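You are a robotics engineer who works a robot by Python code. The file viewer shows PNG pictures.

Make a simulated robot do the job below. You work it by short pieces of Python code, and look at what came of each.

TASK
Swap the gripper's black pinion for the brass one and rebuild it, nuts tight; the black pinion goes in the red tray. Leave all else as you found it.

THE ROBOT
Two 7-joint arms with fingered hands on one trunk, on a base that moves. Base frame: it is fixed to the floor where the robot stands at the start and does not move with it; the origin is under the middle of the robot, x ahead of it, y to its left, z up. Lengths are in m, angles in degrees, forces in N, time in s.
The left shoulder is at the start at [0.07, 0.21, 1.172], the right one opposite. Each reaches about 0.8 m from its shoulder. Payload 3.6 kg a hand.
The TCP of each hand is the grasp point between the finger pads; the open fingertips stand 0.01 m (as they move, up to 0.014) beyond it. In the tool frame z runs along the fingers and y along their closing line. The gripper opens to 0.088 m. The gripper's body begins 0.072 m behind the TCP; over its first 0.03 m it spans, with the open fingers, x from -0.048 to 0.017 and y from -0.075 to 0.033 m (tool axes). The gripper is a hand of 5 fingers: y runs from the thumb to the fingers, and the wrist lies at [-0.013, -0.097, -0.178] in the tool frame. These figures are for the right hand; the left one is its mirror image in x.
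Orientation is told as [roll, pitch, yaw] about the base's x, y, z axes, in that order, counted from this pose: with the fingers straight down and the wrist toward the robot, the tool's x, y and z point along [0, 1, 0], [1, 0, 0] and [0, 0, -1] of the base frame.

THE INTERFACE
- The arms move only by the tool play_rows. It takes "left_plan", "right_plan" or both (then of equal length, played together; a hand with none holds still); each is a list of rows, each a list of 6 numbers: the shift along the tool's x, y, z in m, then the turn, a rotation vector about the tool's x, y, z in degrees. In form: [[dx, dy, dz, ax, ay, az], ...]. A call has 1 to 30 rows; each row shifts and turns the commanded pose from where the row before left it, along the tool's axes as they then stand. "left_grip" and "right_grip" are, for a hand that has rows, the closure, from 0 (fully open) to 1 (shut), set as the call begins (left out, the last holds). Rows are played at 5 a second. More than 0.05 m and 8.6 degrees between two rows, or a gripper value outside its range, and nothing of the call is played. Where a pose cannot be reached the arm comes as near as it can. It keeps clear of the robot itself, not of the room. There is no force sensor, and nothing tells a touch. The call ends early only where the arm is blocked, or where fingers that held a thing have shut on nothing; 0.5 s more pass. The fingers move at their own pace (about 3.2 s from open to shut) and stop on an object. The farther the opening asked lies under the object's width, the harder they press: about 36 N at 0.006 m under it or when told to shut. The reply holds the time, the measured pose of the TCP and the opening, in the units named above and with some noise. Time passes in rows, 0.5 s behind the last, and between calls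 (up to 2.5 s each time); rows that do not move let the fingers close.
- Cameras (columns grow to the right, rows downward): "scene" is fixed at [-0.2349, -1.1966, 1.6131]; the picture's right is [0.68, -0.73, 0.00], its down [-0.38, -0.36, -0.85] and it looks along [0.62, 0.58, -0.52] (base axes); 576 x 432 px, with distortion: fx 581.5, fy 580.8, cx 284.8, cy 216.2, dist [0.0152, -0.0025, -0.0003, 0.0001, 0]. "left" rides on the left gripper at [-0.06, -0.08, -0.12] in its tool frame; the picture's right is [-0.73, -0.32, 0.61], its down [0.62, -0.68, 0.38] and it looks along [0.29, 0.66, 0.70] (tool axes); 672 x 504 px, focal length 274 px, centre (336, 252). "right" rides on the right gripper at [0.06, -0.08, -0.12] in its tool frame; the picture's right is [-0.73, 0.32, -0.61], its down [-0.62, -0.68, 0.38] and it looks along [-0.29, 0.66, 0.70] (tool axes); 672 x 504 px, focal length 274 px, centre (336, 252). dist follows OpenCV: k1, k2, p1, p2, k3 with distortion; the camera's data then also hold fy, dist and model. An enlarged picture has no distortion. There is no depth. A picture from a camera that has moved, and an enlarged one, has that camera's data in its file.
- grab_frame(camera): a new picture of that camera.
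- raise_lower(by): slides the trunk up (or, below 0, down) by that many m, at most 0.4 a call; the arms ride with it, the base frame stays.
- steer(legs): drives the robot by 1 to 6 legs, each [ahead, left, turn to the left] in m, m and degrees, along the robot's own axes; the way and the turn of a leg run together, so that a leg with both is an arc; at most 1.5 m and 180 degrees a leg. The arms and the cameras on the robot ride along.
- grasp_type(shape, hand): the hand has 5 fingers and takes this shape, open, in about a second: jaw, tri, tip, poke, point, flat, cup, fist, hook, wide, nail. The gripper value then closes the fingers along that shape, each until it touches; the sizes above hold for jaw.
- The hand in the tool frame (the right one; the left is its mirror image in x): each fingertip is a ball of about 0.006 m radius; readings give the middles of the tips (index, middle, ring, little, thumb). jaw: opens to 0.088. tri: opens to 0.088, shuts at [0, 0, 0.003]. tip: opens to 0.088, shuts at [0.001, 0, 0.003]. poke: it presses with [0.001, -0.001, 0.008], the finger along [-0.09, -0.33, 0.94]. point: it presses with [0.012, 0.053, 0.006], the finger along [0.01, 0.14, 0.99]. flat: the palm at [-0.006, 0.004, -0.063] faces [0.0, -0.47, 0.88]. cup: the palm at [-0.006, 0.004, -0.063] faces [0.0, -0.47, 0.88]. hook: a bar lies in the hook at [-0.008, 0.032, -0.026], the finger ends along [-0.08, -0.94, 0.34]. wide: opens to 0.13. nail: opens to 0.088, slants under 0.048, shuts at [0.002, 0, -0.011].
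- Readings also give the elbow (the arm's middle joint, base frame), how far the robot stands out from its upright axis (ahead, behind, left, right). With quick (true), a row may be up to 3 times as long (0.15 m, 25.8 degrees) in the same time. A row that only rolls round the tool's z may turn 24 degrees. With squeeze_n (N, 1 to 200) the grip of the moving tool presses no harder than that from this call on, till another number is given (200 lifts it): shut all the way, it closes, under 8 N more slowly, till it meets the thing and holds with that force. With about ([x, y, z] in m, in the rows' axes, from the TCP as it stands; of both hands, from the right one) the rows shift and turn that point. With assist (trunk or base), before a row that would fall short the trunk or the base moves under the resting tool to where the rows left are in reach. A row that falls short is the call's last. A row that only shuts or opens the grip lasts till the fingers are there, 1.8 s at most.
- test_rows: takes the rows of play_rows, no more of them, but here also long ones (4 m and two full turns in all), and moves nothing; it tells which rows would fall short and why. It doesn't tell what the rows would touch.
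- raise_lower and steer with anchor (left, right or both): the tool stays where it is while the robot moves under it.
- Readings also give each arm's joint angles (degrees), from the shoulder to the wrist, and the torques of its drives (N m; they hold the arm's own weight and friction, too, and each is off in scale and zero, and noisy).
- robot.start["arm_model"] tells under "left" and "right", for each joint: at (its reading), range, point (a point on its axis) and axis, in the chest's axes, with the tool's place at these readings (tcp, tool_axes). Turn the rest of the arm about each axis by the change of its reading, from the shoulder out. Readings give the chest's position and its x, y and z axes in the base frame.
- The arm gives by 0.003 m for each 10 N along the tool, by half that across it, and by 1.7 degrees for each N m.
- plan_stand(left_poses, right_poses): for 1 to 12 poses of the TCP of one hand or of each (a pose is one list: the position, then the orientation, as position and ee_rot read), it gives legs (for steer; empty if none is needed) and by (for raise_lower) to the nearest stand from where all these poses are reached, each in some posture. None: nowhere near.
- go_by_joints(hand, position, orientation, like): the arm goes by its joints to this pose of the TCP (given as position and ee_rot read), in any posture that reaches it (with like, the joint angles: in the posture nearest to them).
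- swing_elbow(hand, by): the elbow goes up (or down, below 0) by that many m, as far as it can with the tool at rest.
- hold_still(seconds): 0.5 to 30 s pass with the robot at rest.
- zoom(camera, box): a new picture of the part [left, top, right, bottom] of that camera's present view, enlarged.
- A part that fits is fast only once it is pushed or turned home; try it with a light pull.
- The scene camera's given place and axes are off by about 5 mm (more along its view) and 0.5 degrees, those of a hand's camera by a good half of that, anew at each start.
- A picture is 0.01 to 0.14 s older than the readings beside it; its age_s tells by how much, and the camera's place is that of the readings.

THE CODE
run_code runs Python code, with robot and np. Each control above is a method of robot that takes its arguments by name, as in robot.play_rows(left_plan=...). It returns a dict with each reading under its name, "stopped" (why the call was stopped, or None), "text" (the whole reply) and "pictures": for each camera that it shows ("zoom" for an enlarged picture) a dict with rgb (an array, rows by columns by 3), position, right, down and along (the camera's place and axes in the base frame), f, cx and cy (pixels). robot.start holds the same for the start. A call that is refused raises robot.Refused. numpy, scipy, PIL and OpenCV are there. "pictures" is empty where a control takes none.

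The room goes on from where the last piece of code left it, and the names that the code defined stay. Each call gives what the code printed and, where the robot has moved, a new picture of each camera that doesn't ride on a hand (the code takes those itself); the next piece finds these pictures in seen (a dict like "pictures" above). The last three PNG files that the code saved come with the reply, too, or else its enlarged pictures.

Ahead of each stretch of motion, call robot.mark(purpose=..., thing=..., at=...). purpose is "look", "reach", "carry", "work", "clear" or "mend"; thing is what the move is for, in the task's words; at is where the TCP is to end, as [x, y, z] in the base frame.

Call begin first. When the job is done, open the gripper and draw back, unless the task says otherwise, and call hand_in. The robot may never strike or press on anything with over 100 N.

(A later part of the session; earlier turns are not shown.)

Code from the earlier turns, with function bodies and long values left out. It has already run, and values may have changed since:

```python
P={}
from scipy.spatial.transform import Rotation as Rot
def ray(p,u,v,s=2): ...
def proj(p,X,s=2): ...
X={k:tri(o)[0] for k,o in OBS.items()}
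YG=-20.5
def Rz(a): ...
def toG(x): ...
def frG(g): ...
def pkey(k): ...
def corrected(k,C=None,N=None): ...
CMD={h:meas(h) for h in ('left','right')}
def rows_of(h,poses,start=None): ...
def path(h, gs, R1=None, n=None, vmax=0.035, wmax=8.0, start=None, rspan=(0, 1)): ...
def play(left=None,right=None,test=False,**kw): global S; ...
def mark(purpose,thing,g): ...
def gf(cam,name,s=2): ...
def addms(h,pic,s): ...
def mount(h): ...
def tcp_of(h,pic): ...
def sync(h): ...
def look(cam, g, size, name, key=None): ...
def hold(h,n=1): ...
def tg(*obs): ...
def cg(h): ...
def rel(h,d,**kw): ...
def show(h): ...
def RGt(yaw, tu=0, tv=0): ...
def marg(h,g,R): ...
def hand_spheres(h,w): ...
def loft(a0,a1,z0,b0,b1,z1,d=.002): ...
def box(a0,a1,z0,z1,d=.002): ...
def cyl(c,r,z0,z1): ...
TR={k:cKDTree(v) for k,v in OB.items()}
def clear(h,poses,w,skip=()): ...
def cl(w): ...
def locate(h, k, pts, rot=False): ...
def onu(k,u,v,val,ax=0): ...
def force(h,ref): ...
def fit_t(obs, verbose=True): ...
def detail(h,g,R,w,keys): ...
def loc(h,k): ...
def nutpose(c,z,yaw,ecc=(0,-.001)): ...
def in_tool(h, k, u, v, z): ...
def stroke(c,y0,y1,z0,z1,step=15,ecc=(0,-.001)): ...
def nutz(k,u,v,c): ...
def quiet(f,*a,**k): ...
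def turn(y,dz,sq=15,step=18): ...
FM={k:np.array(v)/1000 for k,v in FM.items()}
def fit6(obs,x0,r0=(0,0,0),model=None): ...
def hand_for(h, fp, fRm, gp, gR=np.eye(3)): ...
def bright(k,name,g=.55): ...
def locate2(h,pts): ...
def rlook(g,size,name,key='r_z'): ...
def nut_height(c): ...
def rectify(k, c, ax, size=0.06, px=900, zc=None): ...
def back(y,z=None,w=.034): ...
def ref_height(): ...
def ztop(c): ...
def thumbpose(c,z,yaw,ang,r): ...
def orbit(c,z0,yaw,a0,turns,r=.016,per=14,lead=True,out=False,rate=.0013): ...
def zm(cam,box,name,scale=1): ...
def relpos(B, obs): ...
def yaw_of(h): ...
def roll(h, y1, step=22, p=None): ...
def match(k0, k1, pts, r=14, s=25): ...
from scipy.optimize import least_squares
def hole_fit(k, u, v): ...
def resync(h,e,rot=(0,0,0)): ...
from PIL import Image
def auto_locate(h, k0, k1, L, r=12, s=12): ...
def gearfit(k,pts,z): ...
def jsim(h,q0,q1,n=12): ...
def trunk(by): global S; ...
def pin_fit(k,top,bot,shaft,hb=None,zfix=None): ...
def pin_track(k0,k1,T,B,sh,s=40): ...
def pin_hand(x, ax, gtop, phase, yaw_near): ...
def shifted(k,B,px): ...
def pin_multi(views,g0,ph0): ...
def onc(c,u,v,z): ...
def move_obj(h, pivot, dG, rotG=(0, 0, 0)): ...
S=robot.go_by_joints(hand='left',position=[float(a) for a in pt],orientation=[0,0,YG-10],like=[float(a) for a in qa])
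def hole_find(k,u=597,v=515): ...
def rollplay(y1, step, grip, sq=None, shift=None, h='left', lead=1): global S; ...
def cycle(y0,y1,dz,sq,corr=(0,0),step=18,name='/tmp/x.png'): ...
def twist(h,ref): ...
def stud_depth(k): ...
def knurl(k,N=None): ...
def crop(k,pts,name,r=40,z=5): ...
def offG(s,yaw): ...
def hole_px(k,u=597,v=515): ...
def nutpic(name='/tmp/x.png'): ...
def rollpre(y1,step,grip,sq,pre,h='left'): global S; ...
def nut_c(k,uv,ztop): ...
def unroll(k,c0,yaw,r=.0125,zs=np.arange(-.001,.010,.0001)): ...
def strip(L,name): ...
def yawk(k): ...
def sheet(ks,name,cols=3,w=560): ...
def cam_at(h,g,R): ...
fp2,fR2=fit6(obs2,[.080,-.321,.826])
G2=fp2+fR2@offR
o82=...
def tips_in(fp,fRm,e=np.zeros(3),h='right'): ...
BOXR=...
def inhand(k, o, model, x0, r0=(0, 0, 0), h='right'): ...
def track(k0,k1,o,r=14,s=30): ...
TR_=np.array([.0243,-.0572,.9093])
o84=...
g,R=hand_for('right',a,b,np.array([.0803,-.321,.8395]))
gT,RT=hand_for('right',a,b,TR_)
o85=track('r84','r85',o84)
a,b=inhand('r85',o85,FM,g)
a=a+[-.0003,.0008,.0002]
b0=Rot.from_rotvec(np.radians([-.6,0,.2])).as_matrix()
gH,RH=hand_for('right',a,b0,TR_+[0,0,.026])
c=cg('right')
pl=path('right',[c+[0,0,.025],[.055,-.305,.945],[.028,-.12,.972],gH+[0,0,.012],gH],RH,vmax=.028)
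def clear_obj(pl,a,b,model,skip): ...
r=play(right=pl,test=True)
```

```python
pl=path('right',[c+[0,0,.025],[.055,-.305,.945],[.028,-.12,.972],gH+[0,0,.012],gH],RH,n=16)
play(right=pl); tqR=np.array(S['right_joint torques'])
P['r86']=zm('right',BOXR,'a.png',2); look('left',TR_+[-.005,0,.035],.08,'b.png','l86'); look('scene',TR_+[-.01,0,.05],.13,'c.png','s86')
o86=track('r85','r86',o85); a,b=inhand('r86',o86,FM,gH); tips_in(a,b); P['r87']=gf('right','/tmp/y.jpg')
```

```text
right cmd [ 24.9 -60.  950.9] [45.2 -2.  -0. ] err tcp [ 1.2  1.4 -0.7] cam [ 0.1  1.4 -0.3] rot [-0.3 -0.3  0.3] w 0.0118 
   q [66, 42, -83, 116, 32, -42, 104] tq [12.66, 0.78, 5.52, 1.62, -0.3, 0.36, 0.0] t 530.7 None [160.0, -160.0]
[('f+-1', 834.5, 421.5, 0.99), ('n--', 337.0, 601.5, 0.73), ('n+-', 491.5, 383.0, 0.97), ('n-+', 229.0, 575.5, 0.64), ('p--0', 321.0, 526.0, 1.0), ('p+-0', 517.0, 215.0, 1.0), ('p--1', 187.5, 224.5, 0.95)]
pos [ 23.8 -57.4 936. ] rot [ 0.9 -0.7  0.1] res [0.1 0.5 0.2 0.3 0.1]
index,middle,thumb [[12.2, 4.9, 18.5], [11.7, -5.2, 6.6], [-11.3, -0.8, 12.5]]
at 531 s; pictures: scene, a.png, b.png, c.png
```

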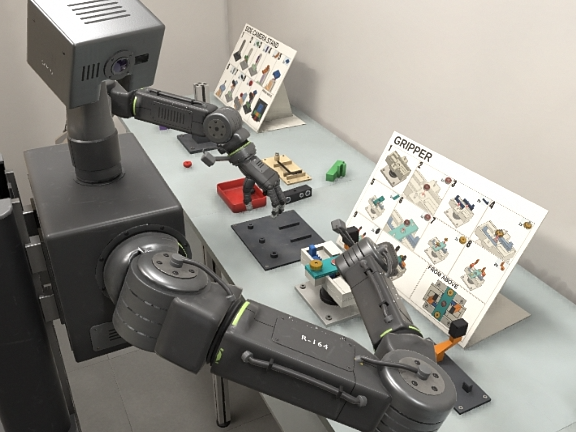

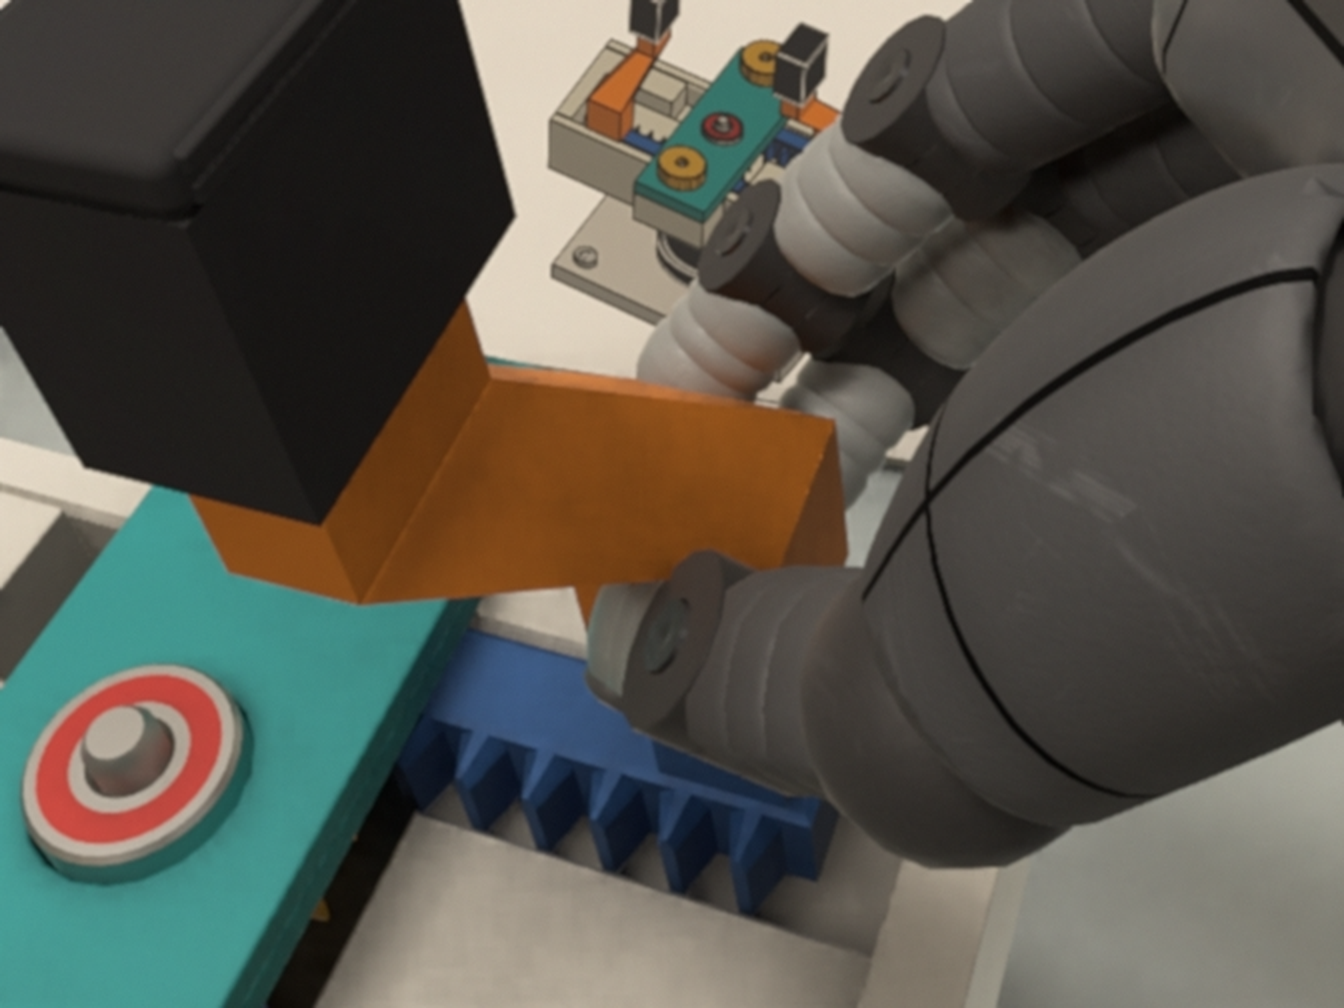

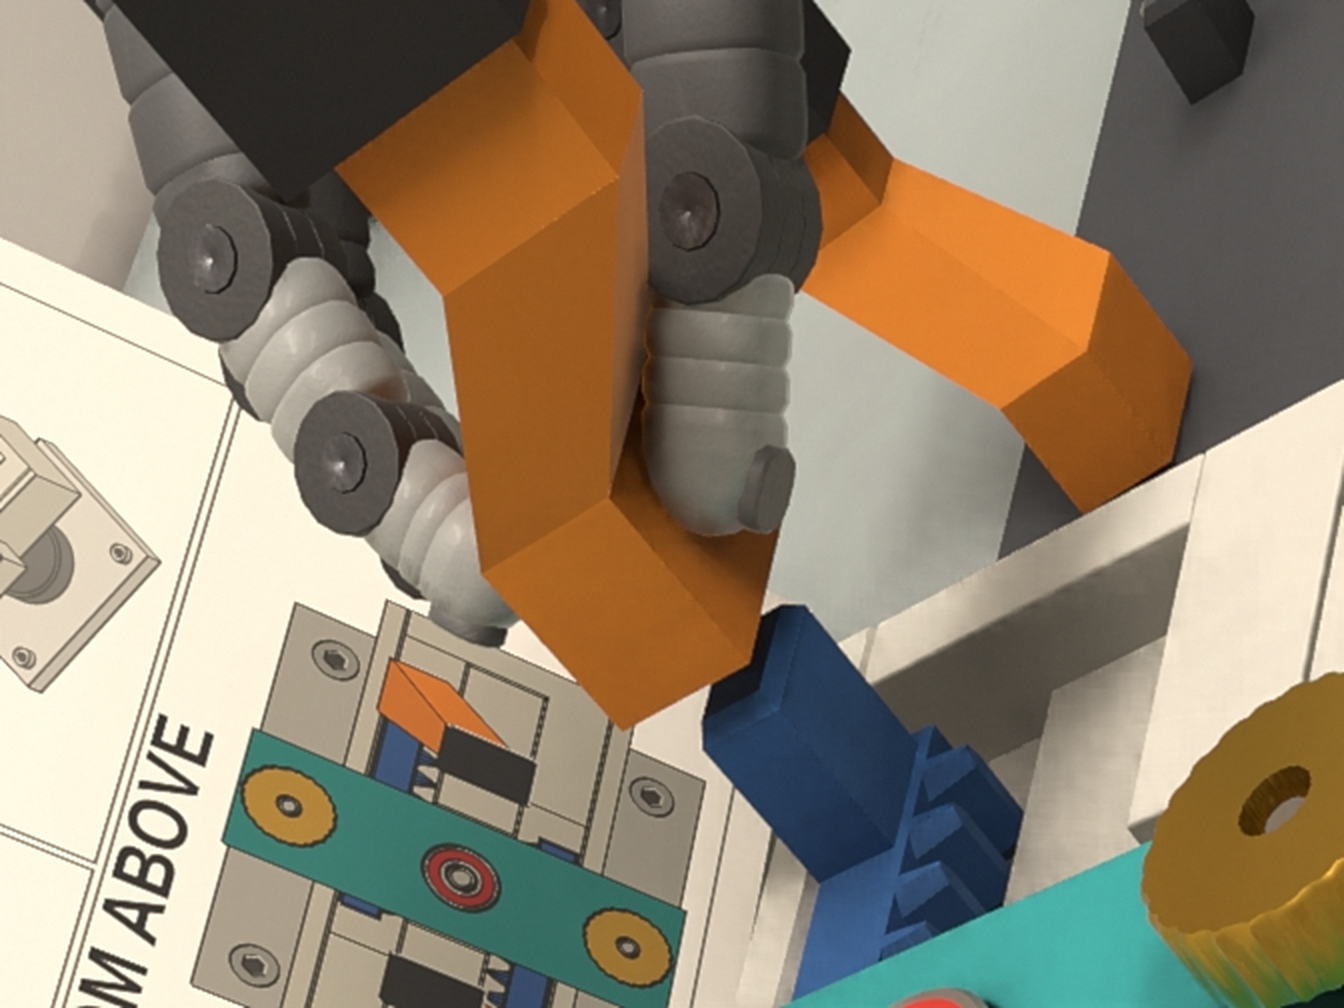

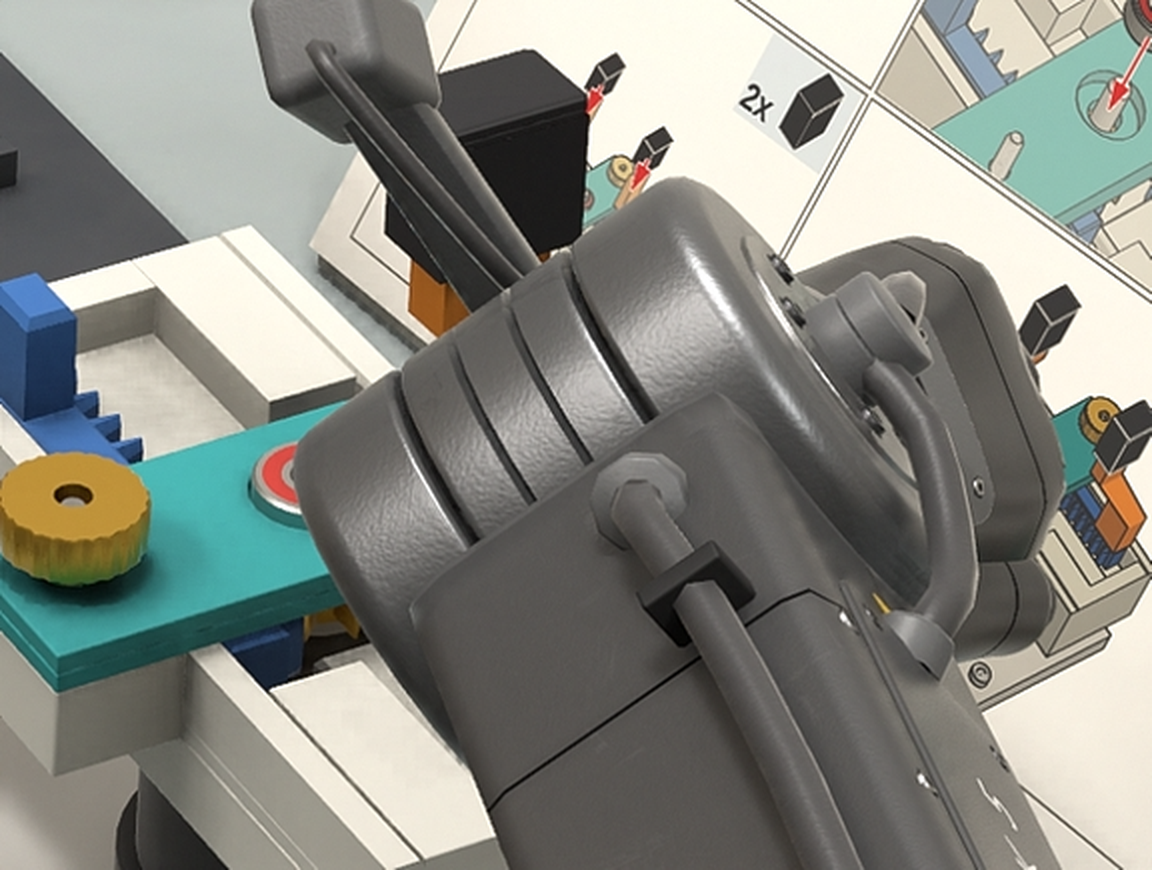

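```python
ta,tb=.0048,.0069; TB=np.array([.0244,-.0573,.9087])
locate('left','l86',[(X['nutN'],1275,801),(frG(TB+[-ta,tb,0]),894,846),(frG(TB+[ta,tb,0]),819,885),(frG(np.array([.0242,-.0571,.9298])),748,659)])
Image.fromarray(P['r87']['rgb']).resize((1344,1008),Image.LANCZOS).save('a.png')
pr=[(n,proj(corrected('r87',N={}),X[n])) for n in ['nutN','shaft','h_nr','h_nl','b_nr','cov_nl','cov_nr']]; print(pr)
crop('r87',[p for n,p in pr if 40<p[0]<1300 and 40<p[1]<960],'b.png')
```

```text
seen err [-0.2  0.3 -0.7] res [0.17 0.05 0.54 0.45]
[('nutN', array([340.276 , 840.1181])), ('shaft', array([466.1239, 681.5933])), ('h_nr', array([695.5452, 945.6183])), ('h_nl', array([198.3128, 734.8651])), ('b_nr', array([613.4808, 988.1459])), ('cov_nl', array([264.193 , 888.0626])), ('cov_nr', array([396.6226, 955.6569]))]
at 531 s; pictures: a.png, b.png
```

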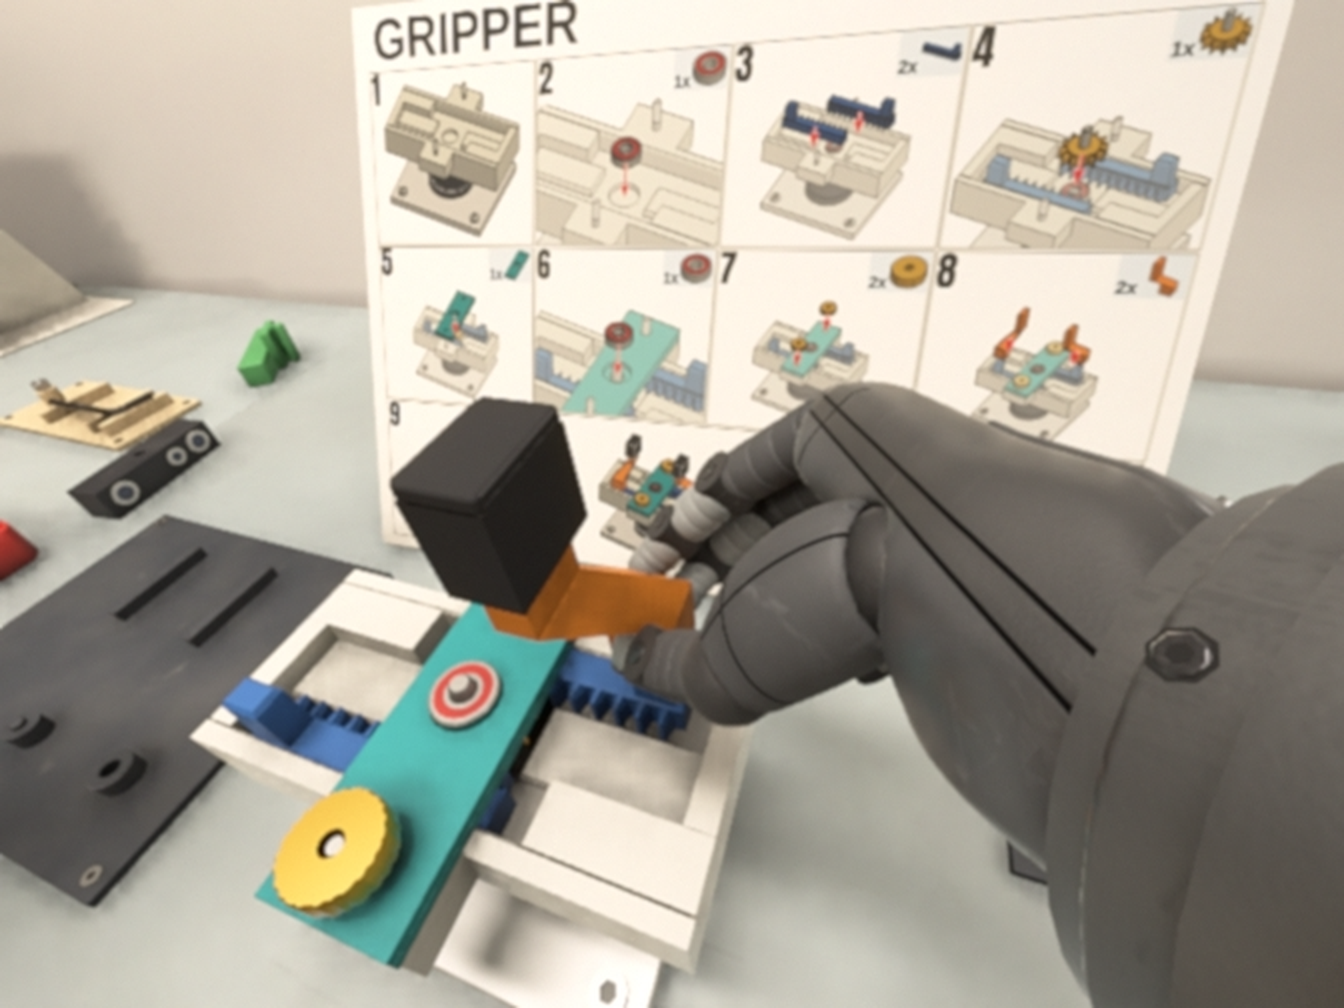

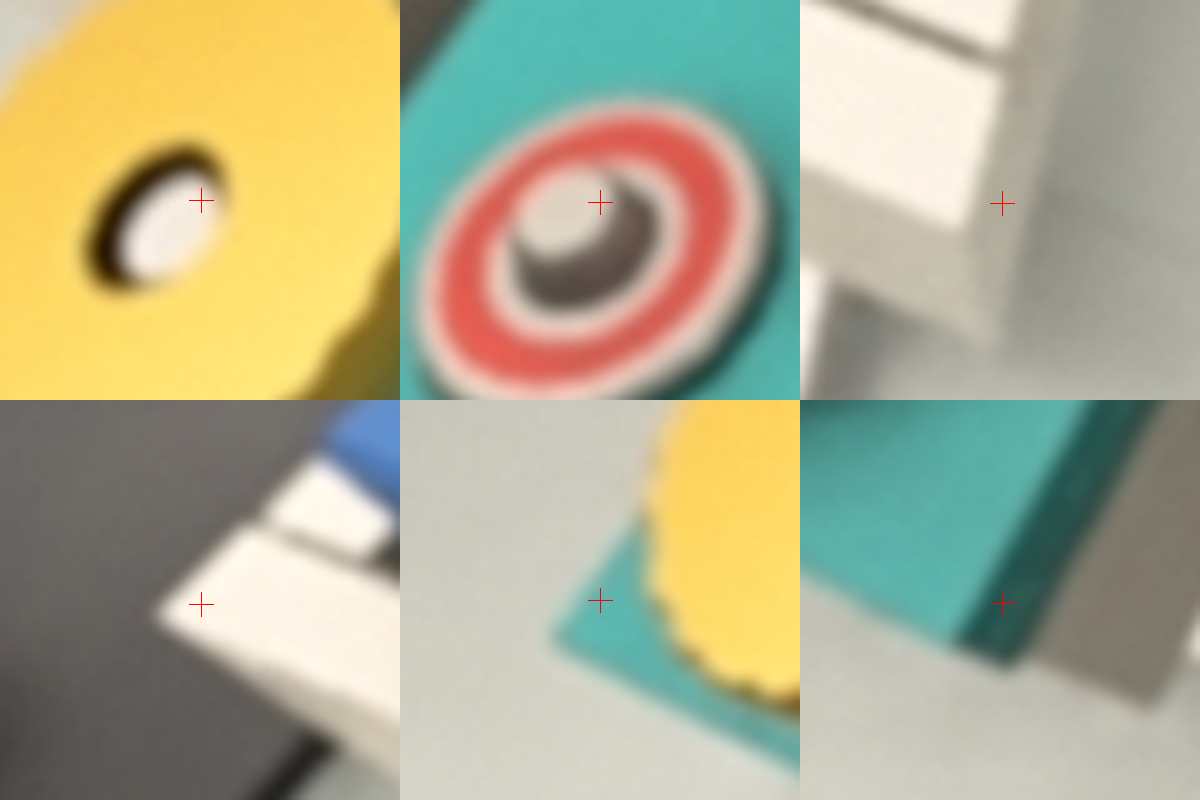

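```python
LR87=[('nutN',331.5,843.8),('shaft',458.7,683.6),('h_nr',688,951.5),('h_nl',188.5,737),('b_nr',608,992),('h_fl',355,570),('mat_nr',90,875)]
e=locate('right','r87',[(X[n],u,v) for n,u,v in LR87]); print(pkey('r87')==pkey('r86'))
print(proj(corrected('r86'),frG(TB+[-ta,tb,0])),'seen 657,771')
o86=[('f+-1',834.5,421.5),('n--',360,605),('n+-',491.5,383),('n-+',229,572),('p--0',321,526),('p+-0',517,215),('p-+0',83,466),('p--1',187.5,224.5)]
ol=[('f-+0',751,663),('f++0',623,731),('f-+1',610,497),('f++1',483,575),('n-+',616,180),('n++',443,296),('n--',643,93),('p++0',290,201)]
os_=[('p+-0',581,240),('p-+0',384,230),('n-+',408,316)]
fa,fb=fit6([('r86',*x) for x in o86]+[('l86',*x) for x in ol]+[('s86',*x) for x in os_],gH)
fit6([('r86',*x) for x in o86],gH); inhand('r86',o86,FM,gH)
```

```text
seen err [ 1.7  0.2 -1.3] res [0.36 0.11 0.21 0.25 0.02 0.24 0.44]
True
[660.9552 770.6524] seen 657,771
pos [ 25.6 -58.1 934.5] rot [-0.6 -0.7  0.6] res [0.5 0.1 0.5 0.2 0.1 0.4 0.2 0.6 0.5 0.2 0.3 0.2 0.3 0.1 0.2 0.3 0.3 0.8 0.9]
pos [ 25.7 -57.4 934.4] rot [ 0.3 -0.9  0.5] res [0.1 0.1 0.5 0.3 0.1 0.4 0.3 0.2]
pos [ 24.  -57.5 935.7] rot [ 0.6 -0.6  0.3] res [0.1 0.1 0.5 0.3 0.1 0.4 0.3 0.2]
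at 531 s; pictures: none, as the robot has not moved
```

```python
resync('right',e)
fa=np.array([.0256,-.0579,.9345]); fb=Rot.from_rotvec(np.radians([-.4,-.7,.6])).as_matrix()
g1,R1=hand_for('right',fa,fb,np.array([.0243,-.0572,.9325])); gHome,_=hand_for('right',fa,fb,TR_); print(g1,gHome)
pl=[(frG(g1-[0,0,d]),R1) for d in (0,.002,.0045,.0075,.0105,.0125)]
play(right=pl); force('right',tqR)
P['r88']=zm('right',BOXR,'a.png',2); look('left',TR_+[-.005,0,.035],.08,'b.png','l88')
o88=track('r86','r88',o86); a,b=inhand('r88',o88,FM,gH); tips_in(a,b)
```

```text
[ 0.0254 -0.0592  0.9477] [ 0.0254 -0.0592  0.9245]
right cmd [ 25.4 -59.2 935.2] [45.6 -1.3 -0.6] err tcp [-0.4  0.6  1.7] cam [-1.8  1.2  0.2] rot [-0.3 -0.1 -0. ] w 0.0118 
   q [64, 42, -82, 115, 30, -42, 105] tq [11.04, 0.53, 5.1, 1.59, -0.15, 0.37, -0.03] t 532.4 None [160.0, -160.0]
hand pushes with [ 0.   1.3 -1.7] N
[('f+-1', 833.0, 421.5, 0.99), ('n--', 351.5, 618.5, 1.0), ('n+-', 484.5, 392.0, 0.99), ('n-+', 221.0, 584.5, 0.99), ('p--0', 308.5, 546.0, 0.99), ('p+-0', 505.5, 226.5, 1.0), ('p-+0', 57.5, 471.0, 0.83), ('p--1', 163.0, 254.5, 0.98)]
pos [ 24.3 -56.6 920.4] rot [ 1.  -1.1 -0.8] res [0.1 0.1 0.6 0.4 0.1 0.2 1.2 0.2]
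index,middle,thumb [[12.5, 4.6, 16.3], [12.1, -6.0, 7.2], [-11.2, -0.9, 12.5]]
at 532 s; pictures: scene, a.png, b.png
```

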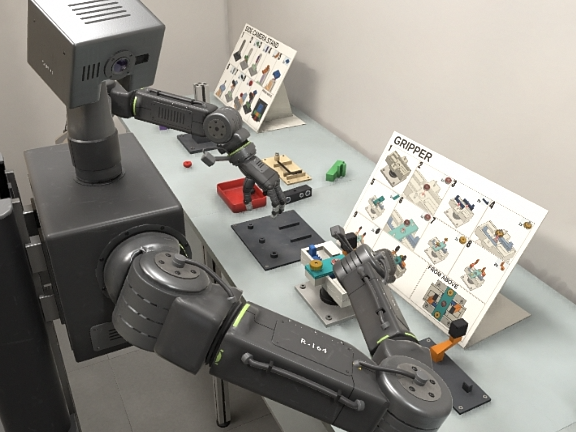

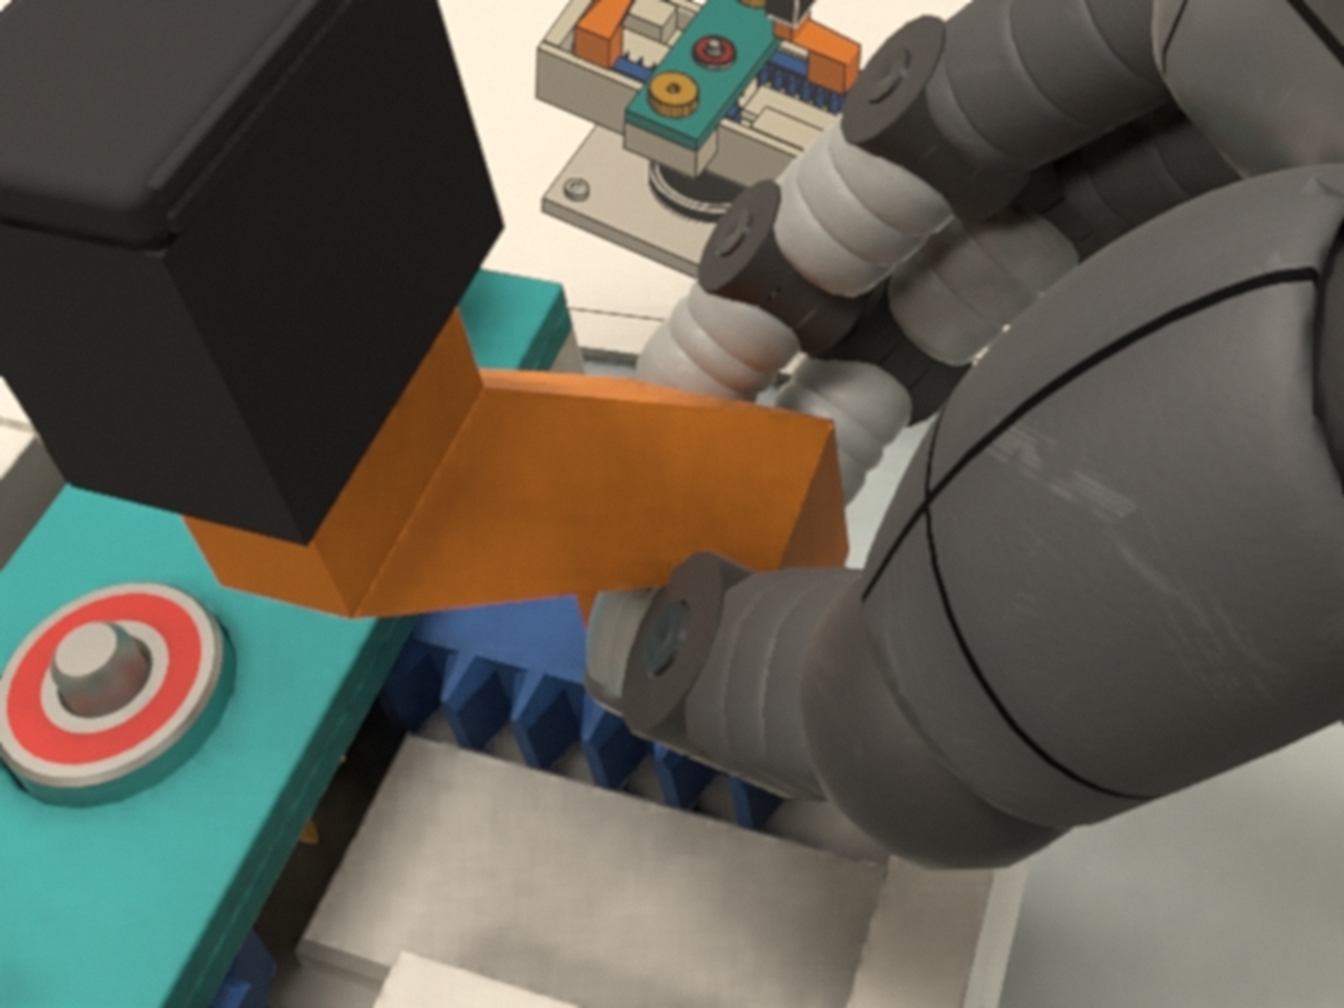

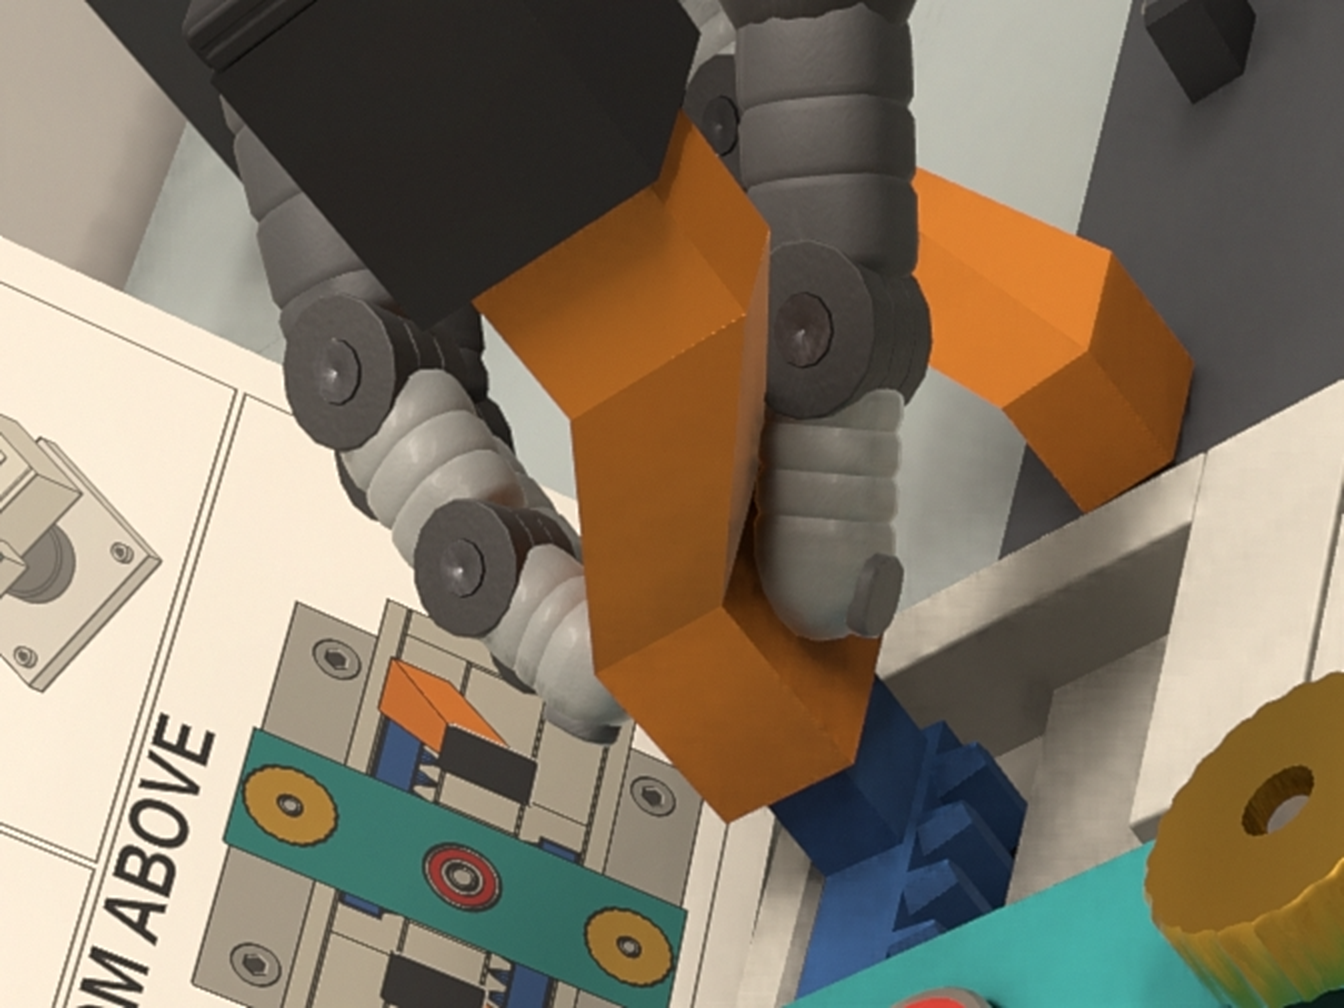

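```python
c=cg('right'); tqR=np.array(S['right_joint torques'])
mark('work','right gripper finger',gHome)
play(right=path('right',[[c[0]+.0002,c[1]+.0004,.9243]],n=5),right_grip=1.0,squeeze_n=18); force('right',tqR)
P['r89']=zm('right',BOXR,'a.png',2); look('left',TR_+[-.005,0,.035],.08,'b.png','l89')
def footz(k,px,px2):
    m=match('l86',k,[(1275,801),(460,876),(289,806)],20,10)
    c=corrected('l86'); d=np.mean([(x[0]-p[0],x[1]-p[1]) for x,p in zip(m,[(1275,801),(460,876),(289,806)])],0)
    print('shift',d,np.round(onu('l86',px[0]-d[0],px[1]-d[1],.0243-.008,0)*1000,1),np.round(onu('l86',px2[0]-d[0],px2[1]-d[1],.0243+.008,0)*1000,1))
footz('l88',(854,763),(729,824))
o89=track('r88','r89',o88); a,b=inhand('r89',o89,FM,gH); tips_in(a,b)
```

```text
right cmd [ 25.6 -58.8 924.3] [45.6 -1.3 -0.6] err tcp [-0.4  2.4  1.8] cam [-2.1  2.   0.3] rot [-0.2 -0.1  0. ] w 0.0109 
   q [62, 42, -82, 114, 29, -42, 105] tq [10.29, 1.11, 4.39, 1.65, 0.04, 0.37, -0.1] t 533.8 None [160.0, -160.0]
hand pushes with [-1.3 -0.3 -0.8] N
shift [ 1.5    -0.8333] [ 16.3 -49.3 919.6] [ 32.3 -48.8 920.1]
[('f+-1', 831.0, 422.5, 0.95), ('n--', 321.5, 623.0, 0.48), ('n+-', 476.0, 400.0, 0.99), ('n-+', 218.0, 599.0, 0.86), ('p--0', 294.0, 561.0, 0.99), ('p+-0', 493.0, 236.5, 0.91), ('p-+0', 50.5, 493.0, 0.89), ('p--1', 135.5, 276.5, 0.97)]
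pos [ 24.4 -56.5 909.6] rot [ 0.2 -1.8 -0.8] res [0.1 0.5 0.7 0.1 0.2 0.8 0.2]
index,middle,thumb [[11.4, 5.5, 18.2], [11.8, -6.7, 5.9], [-10.9, -0.8, 12.6]]
at 534 s; pictures: scene, a.png, b.png
```

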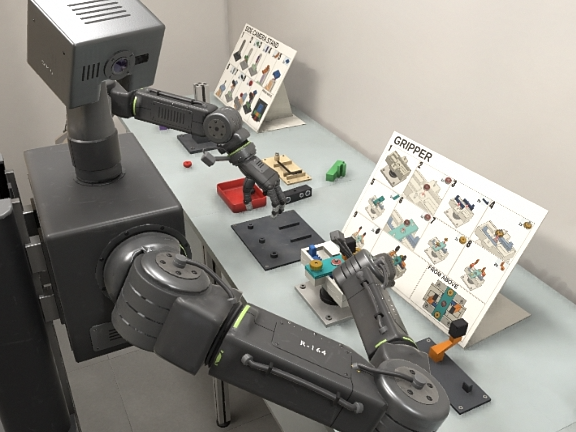

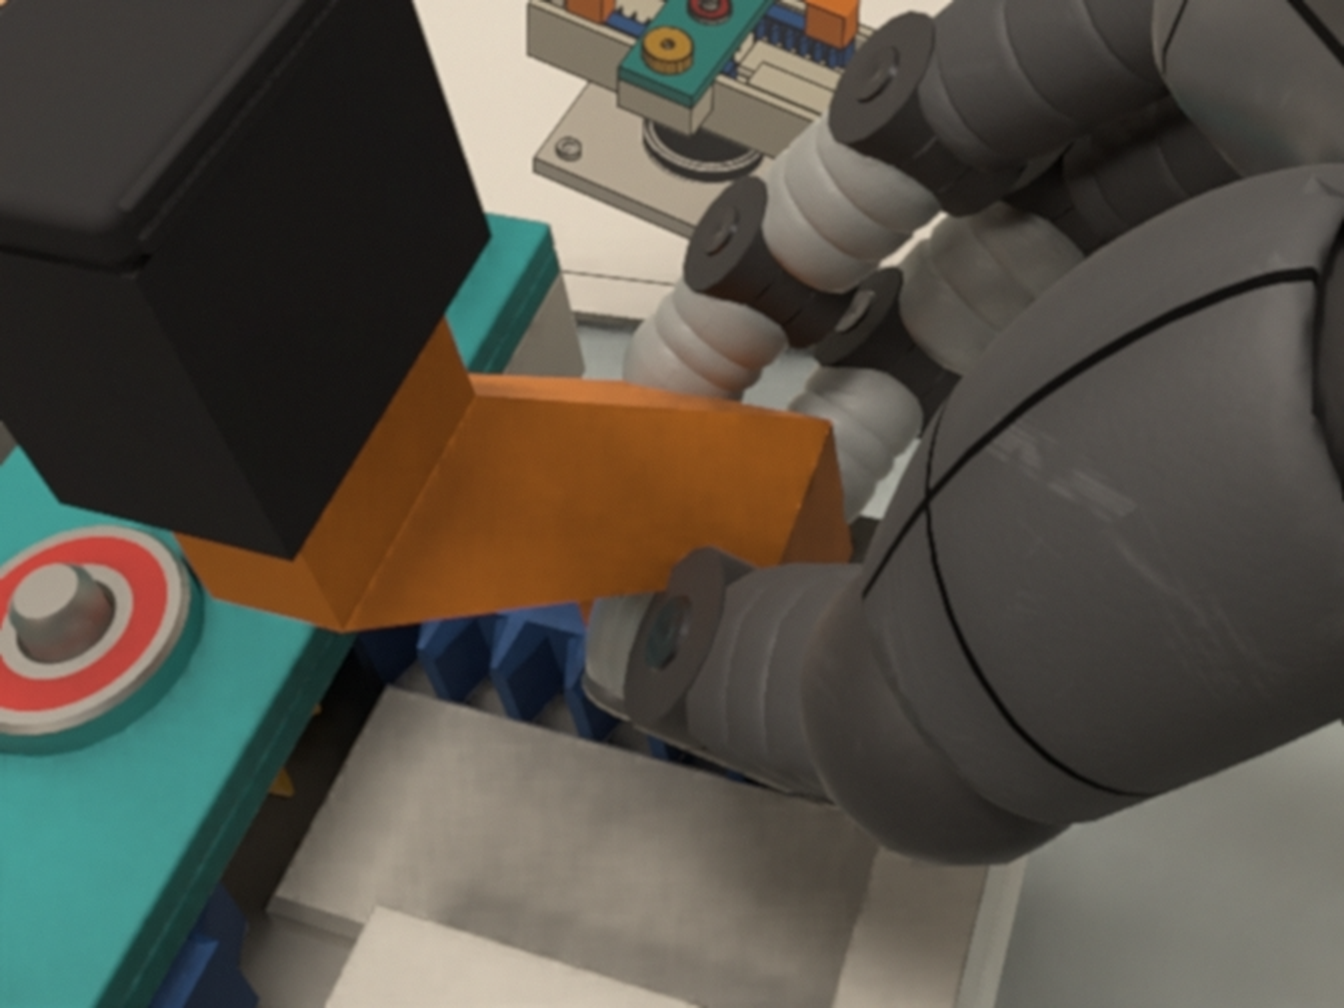

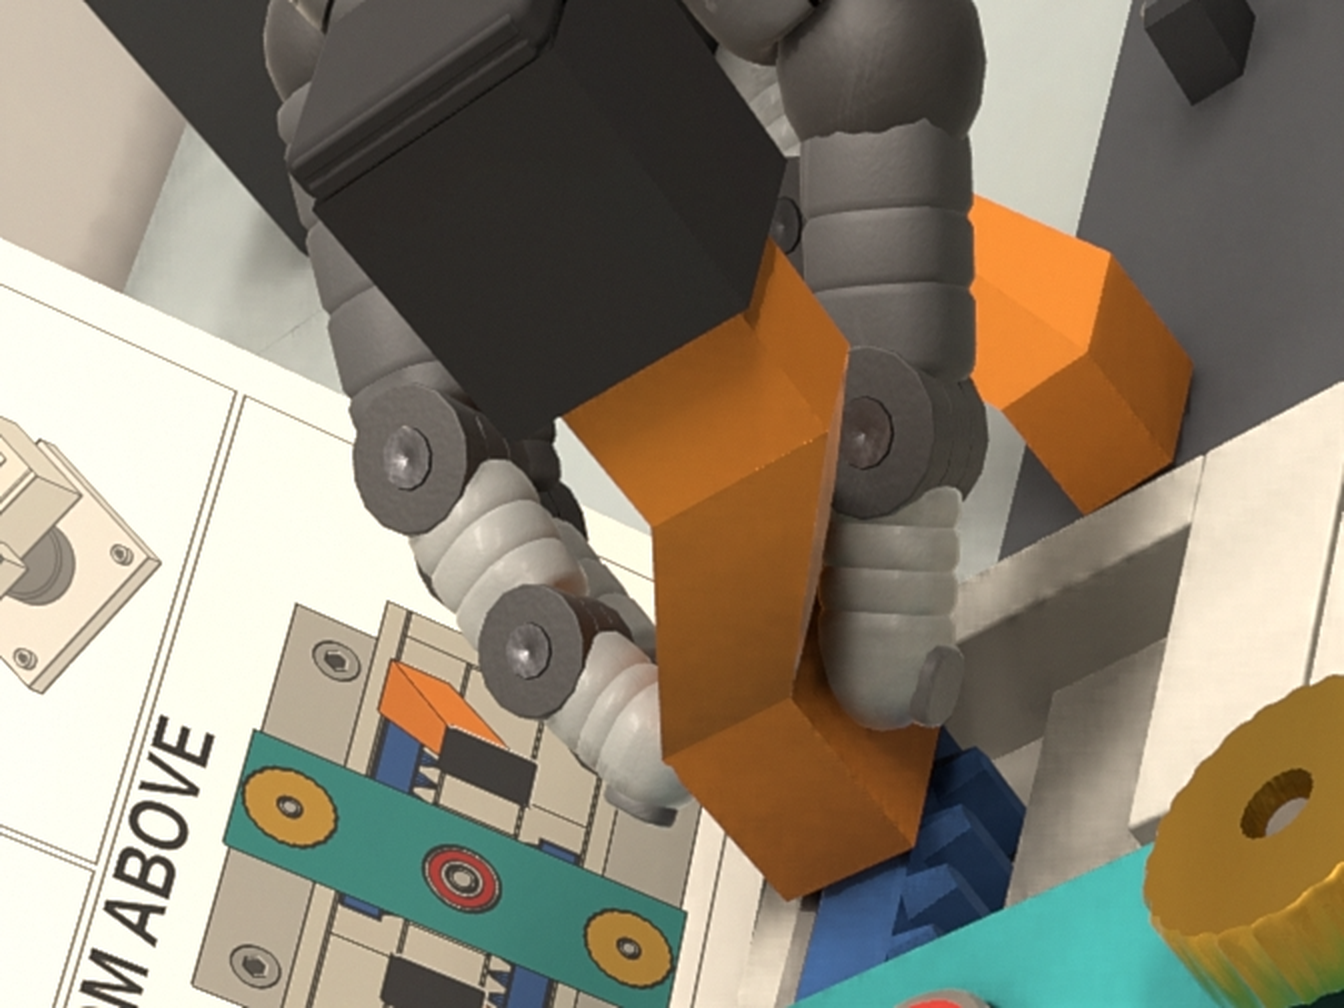

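```python
footz('l89',(912,847),(786,902))
c=cg('right'); tqR=np.array(S['right_joint torques'])
play(right=path('right',[c-[0,0,.005]],n=4),right_grip=1.0,squeeze_n=200); force('right',tqR)
P['r90']=zm('right',BOXR,'a.png',2); look('left',TR_+[-.005,0,.035],.08,'b.png','l90')
FP=[(912,847),(786,902),(791,696),(654,527),(826,433),(1277,802),(462,877)]
print(np.array(match('l89','l90',FP))-np.c_[FP,np.zeros(len(FP))])
o90=track('r89','r90',o89); a,b=inhand('r90',o90,FM,gH); tips_in(a,b)
```

```text
shift [1.     1.1667] [ 16.3 -48.1 909.5] [ 32.3 -47.7 910.2]
right cmd [ 25.6 -58.8 919.3] [45.6 -1.3 -0.6] err tcp [-1.5  2.   4.5] cam [-2.3  1.2  3.7] rot [-0.1 -0.2  0. ] w 0.0076 
   q [62, 42, -82, 114, 28, -41, 105] tq [7.93, 1.78, 2.52, 0.98, 0.26, -0.19, -0.21] t 534.8 None [160.0, -160.0]
hand pushes with [-0.4 -0.4 -4.2] N
[[ -1.5   17.     0.98]
 [  0.5   19.5    0.93]
 [ -4.5   16.5    0.96]
 [-11.    13.     0.98]
 [-16.5   10.     0.85]
 [ -1.5    2.5    0.99]
 [  0.     1.5    0.98]]
[('f+-1', 830.5, 407.5, 0.97), ('n+-', 486.5, 370.0, 0.94), ('n-+', 248.0, 569.0, 0.76), ('p--0', 269.5, 545.0, 0.43), ('p+-0', 478.5, 255.0, 0.83), ('p-+0', 80.5, 463.0, 0.46), ('p--1', 132.5, 257.5, 0.25)]
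pos [ 43.3 -51.3 885.3] rot [ -5.4  -6.  -12.3] res [0. 0. 0.]
index,middle,thumb [[-1.9, -4.9, 37.1], [-1.3, -13.6, 26.5], [-23.9, -13.9, 35.2]]
at 535 s; pictures: scene, a.png, b.png
```

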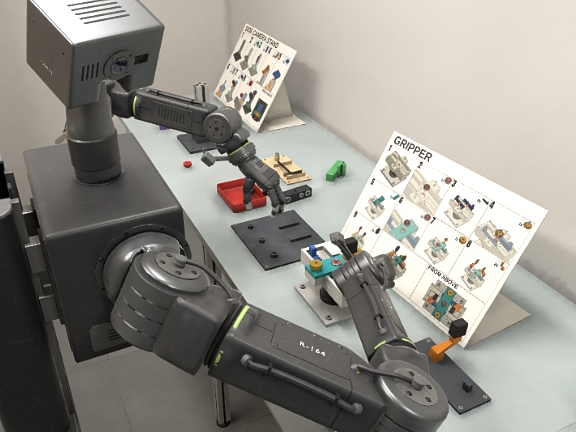

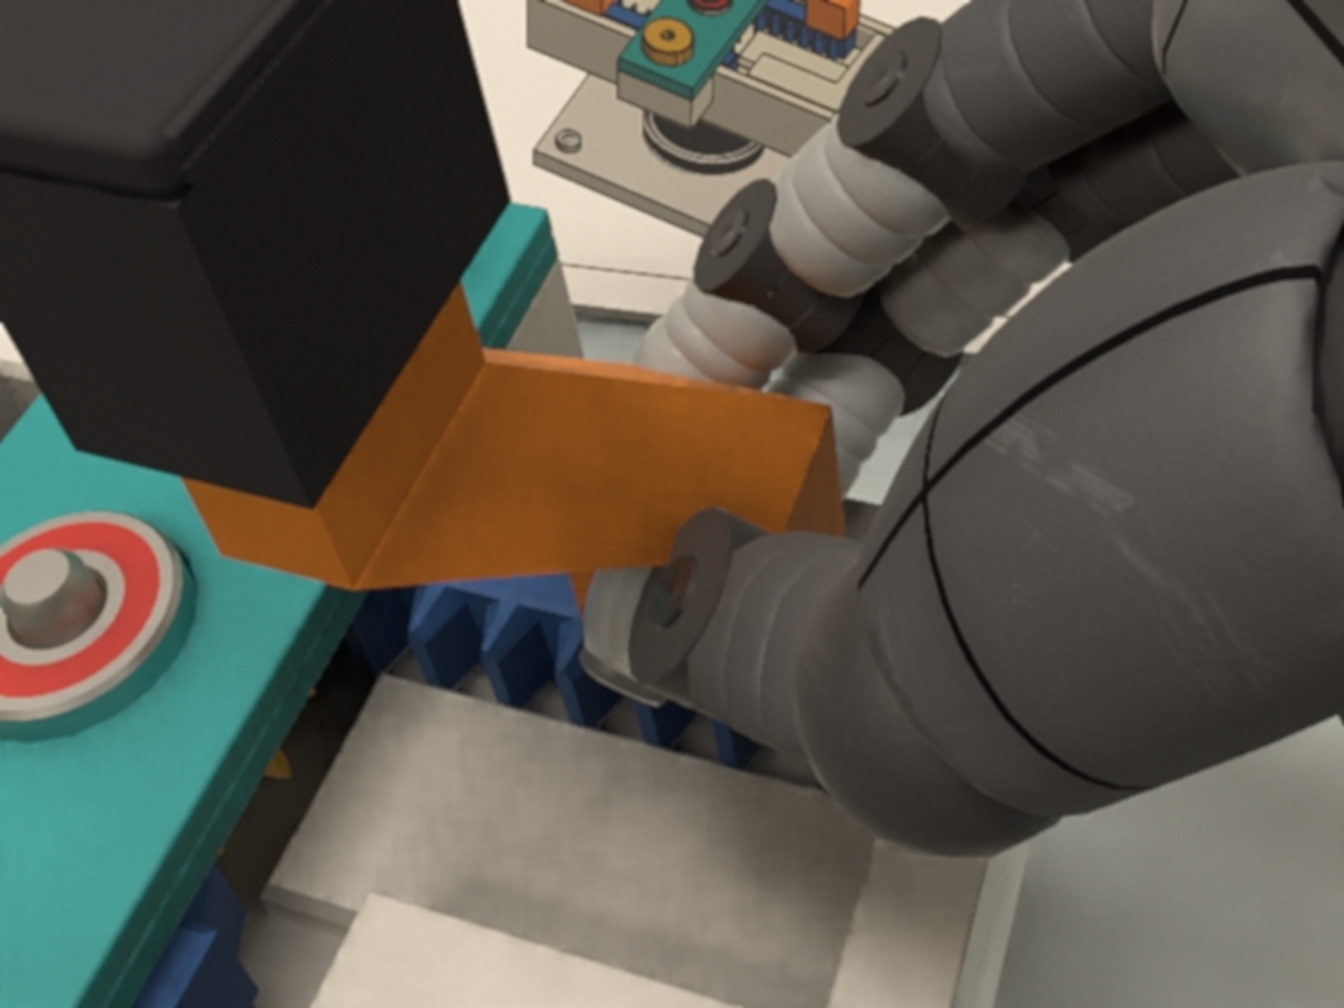

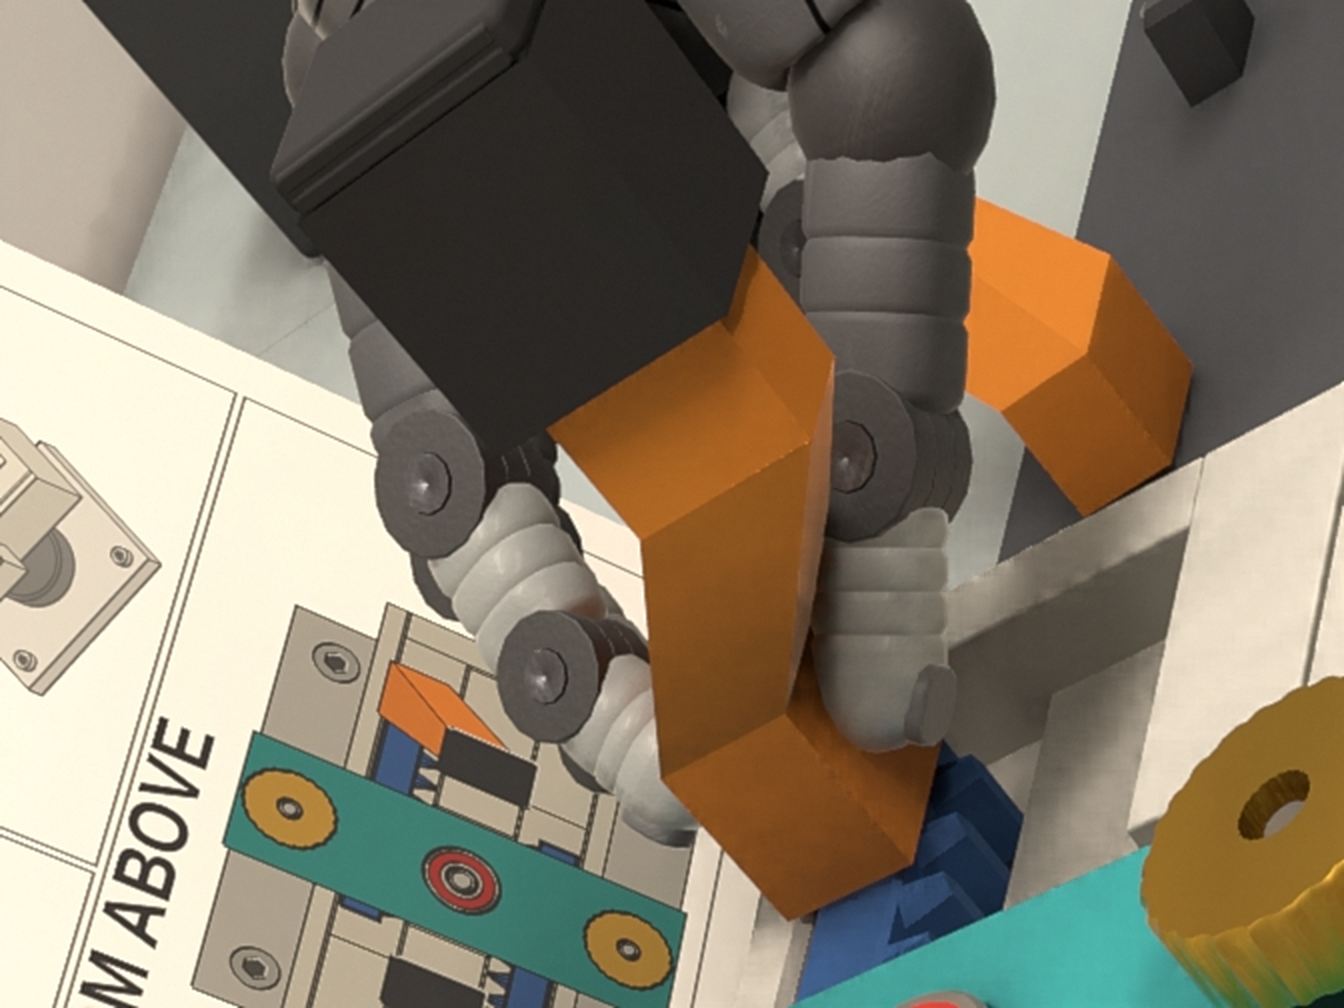

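```python
footz('l90',(910.5,864),(786.5,921.5))
P['r91']=gf('right','/tmp/y.jpg'); e=auto_locate('right','r87','r91',LR87)
o90=[('f+-1',830.5,407.5),('n--',355,591),('n+-',487,362),('n-+',221,554),('p--0',312,507),('p+-0',513,201),('p-+0',76,449),('p--1',179,206)]
locate('left','l90',[(X['nutN'],1273.5,803.5)]+[(frG(onu('l86',u,v,.15,0)),u2,v2) for (u,v),(u2,v2,_) in zip([(460,876),(289,806),(120,552)],match('l86','l90',[(460,876),(289,806),(120,552)],20,10))])
ol=[('f-+0',910.5,864),('f++0',786.5,921.5),('f-+1',786.5,712.5),('f++1',660,779),('n-+',809,443),('n++',643,540),('n--',834,357),('p++0',492,454),('p-+0',728,318),('p--0',770,174)]
fa,fb=fit6([('r90',*x) for x in o90]+[('l90',*x) for x in ol],gHome)
print(np.round((fa+fb@FM['p--0'])*1000,1),np.round((fa+fb@FM['f--1'])*1000,1),np.round(toG(X['padR_b'])*1000,1),np.round(toG(X['fR_b'])*1000,1))
tips_in(fa,fb,e)
```

```text
shift [0.1667 3.    ] [ 16.3 -46.5 909.1] [ 32.3 -46.  909.5]
[('nutN', 284.0, 803.5), ('shaft', 433.0, 633.5), ('h_nr', 695.0, 916.0), ('h_nl', 140.0, 701.0), ('b_nr', 609.0, 970.5), ('mat_nr', 50.0, 860.5)]
seen err [-1.   0.1  3.8] res [0.51 0.49 0.16 0.13 0.33 0.55]
seen err [-0.5  0.4 -0.5] res [0.18 0.1  0.07 0.07]
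pos [ 24.3 -56.2 909. ] rot [ 0.5 -0.4 -0.6] res [0.5 0.2 0.2 0.1 0.1 0.4 0.2 0.6 0.4 0.1 0.4 0.3 0.3 0.3 0.2 1.  0.3 0.2]
[-13.2 -51.5 969.2] [ 16.1 -66.4 929.2] [-12.8 -51.9 969.8] [ 16.1 -66.7 929.9]
index,middle,thumb [[11.7, 4.8, 16.9], [11.4, -4.9, 7.3], [-11.5, 0.2, 13.4]]
at 535 s; pictures: none, as the robot has not moved
```

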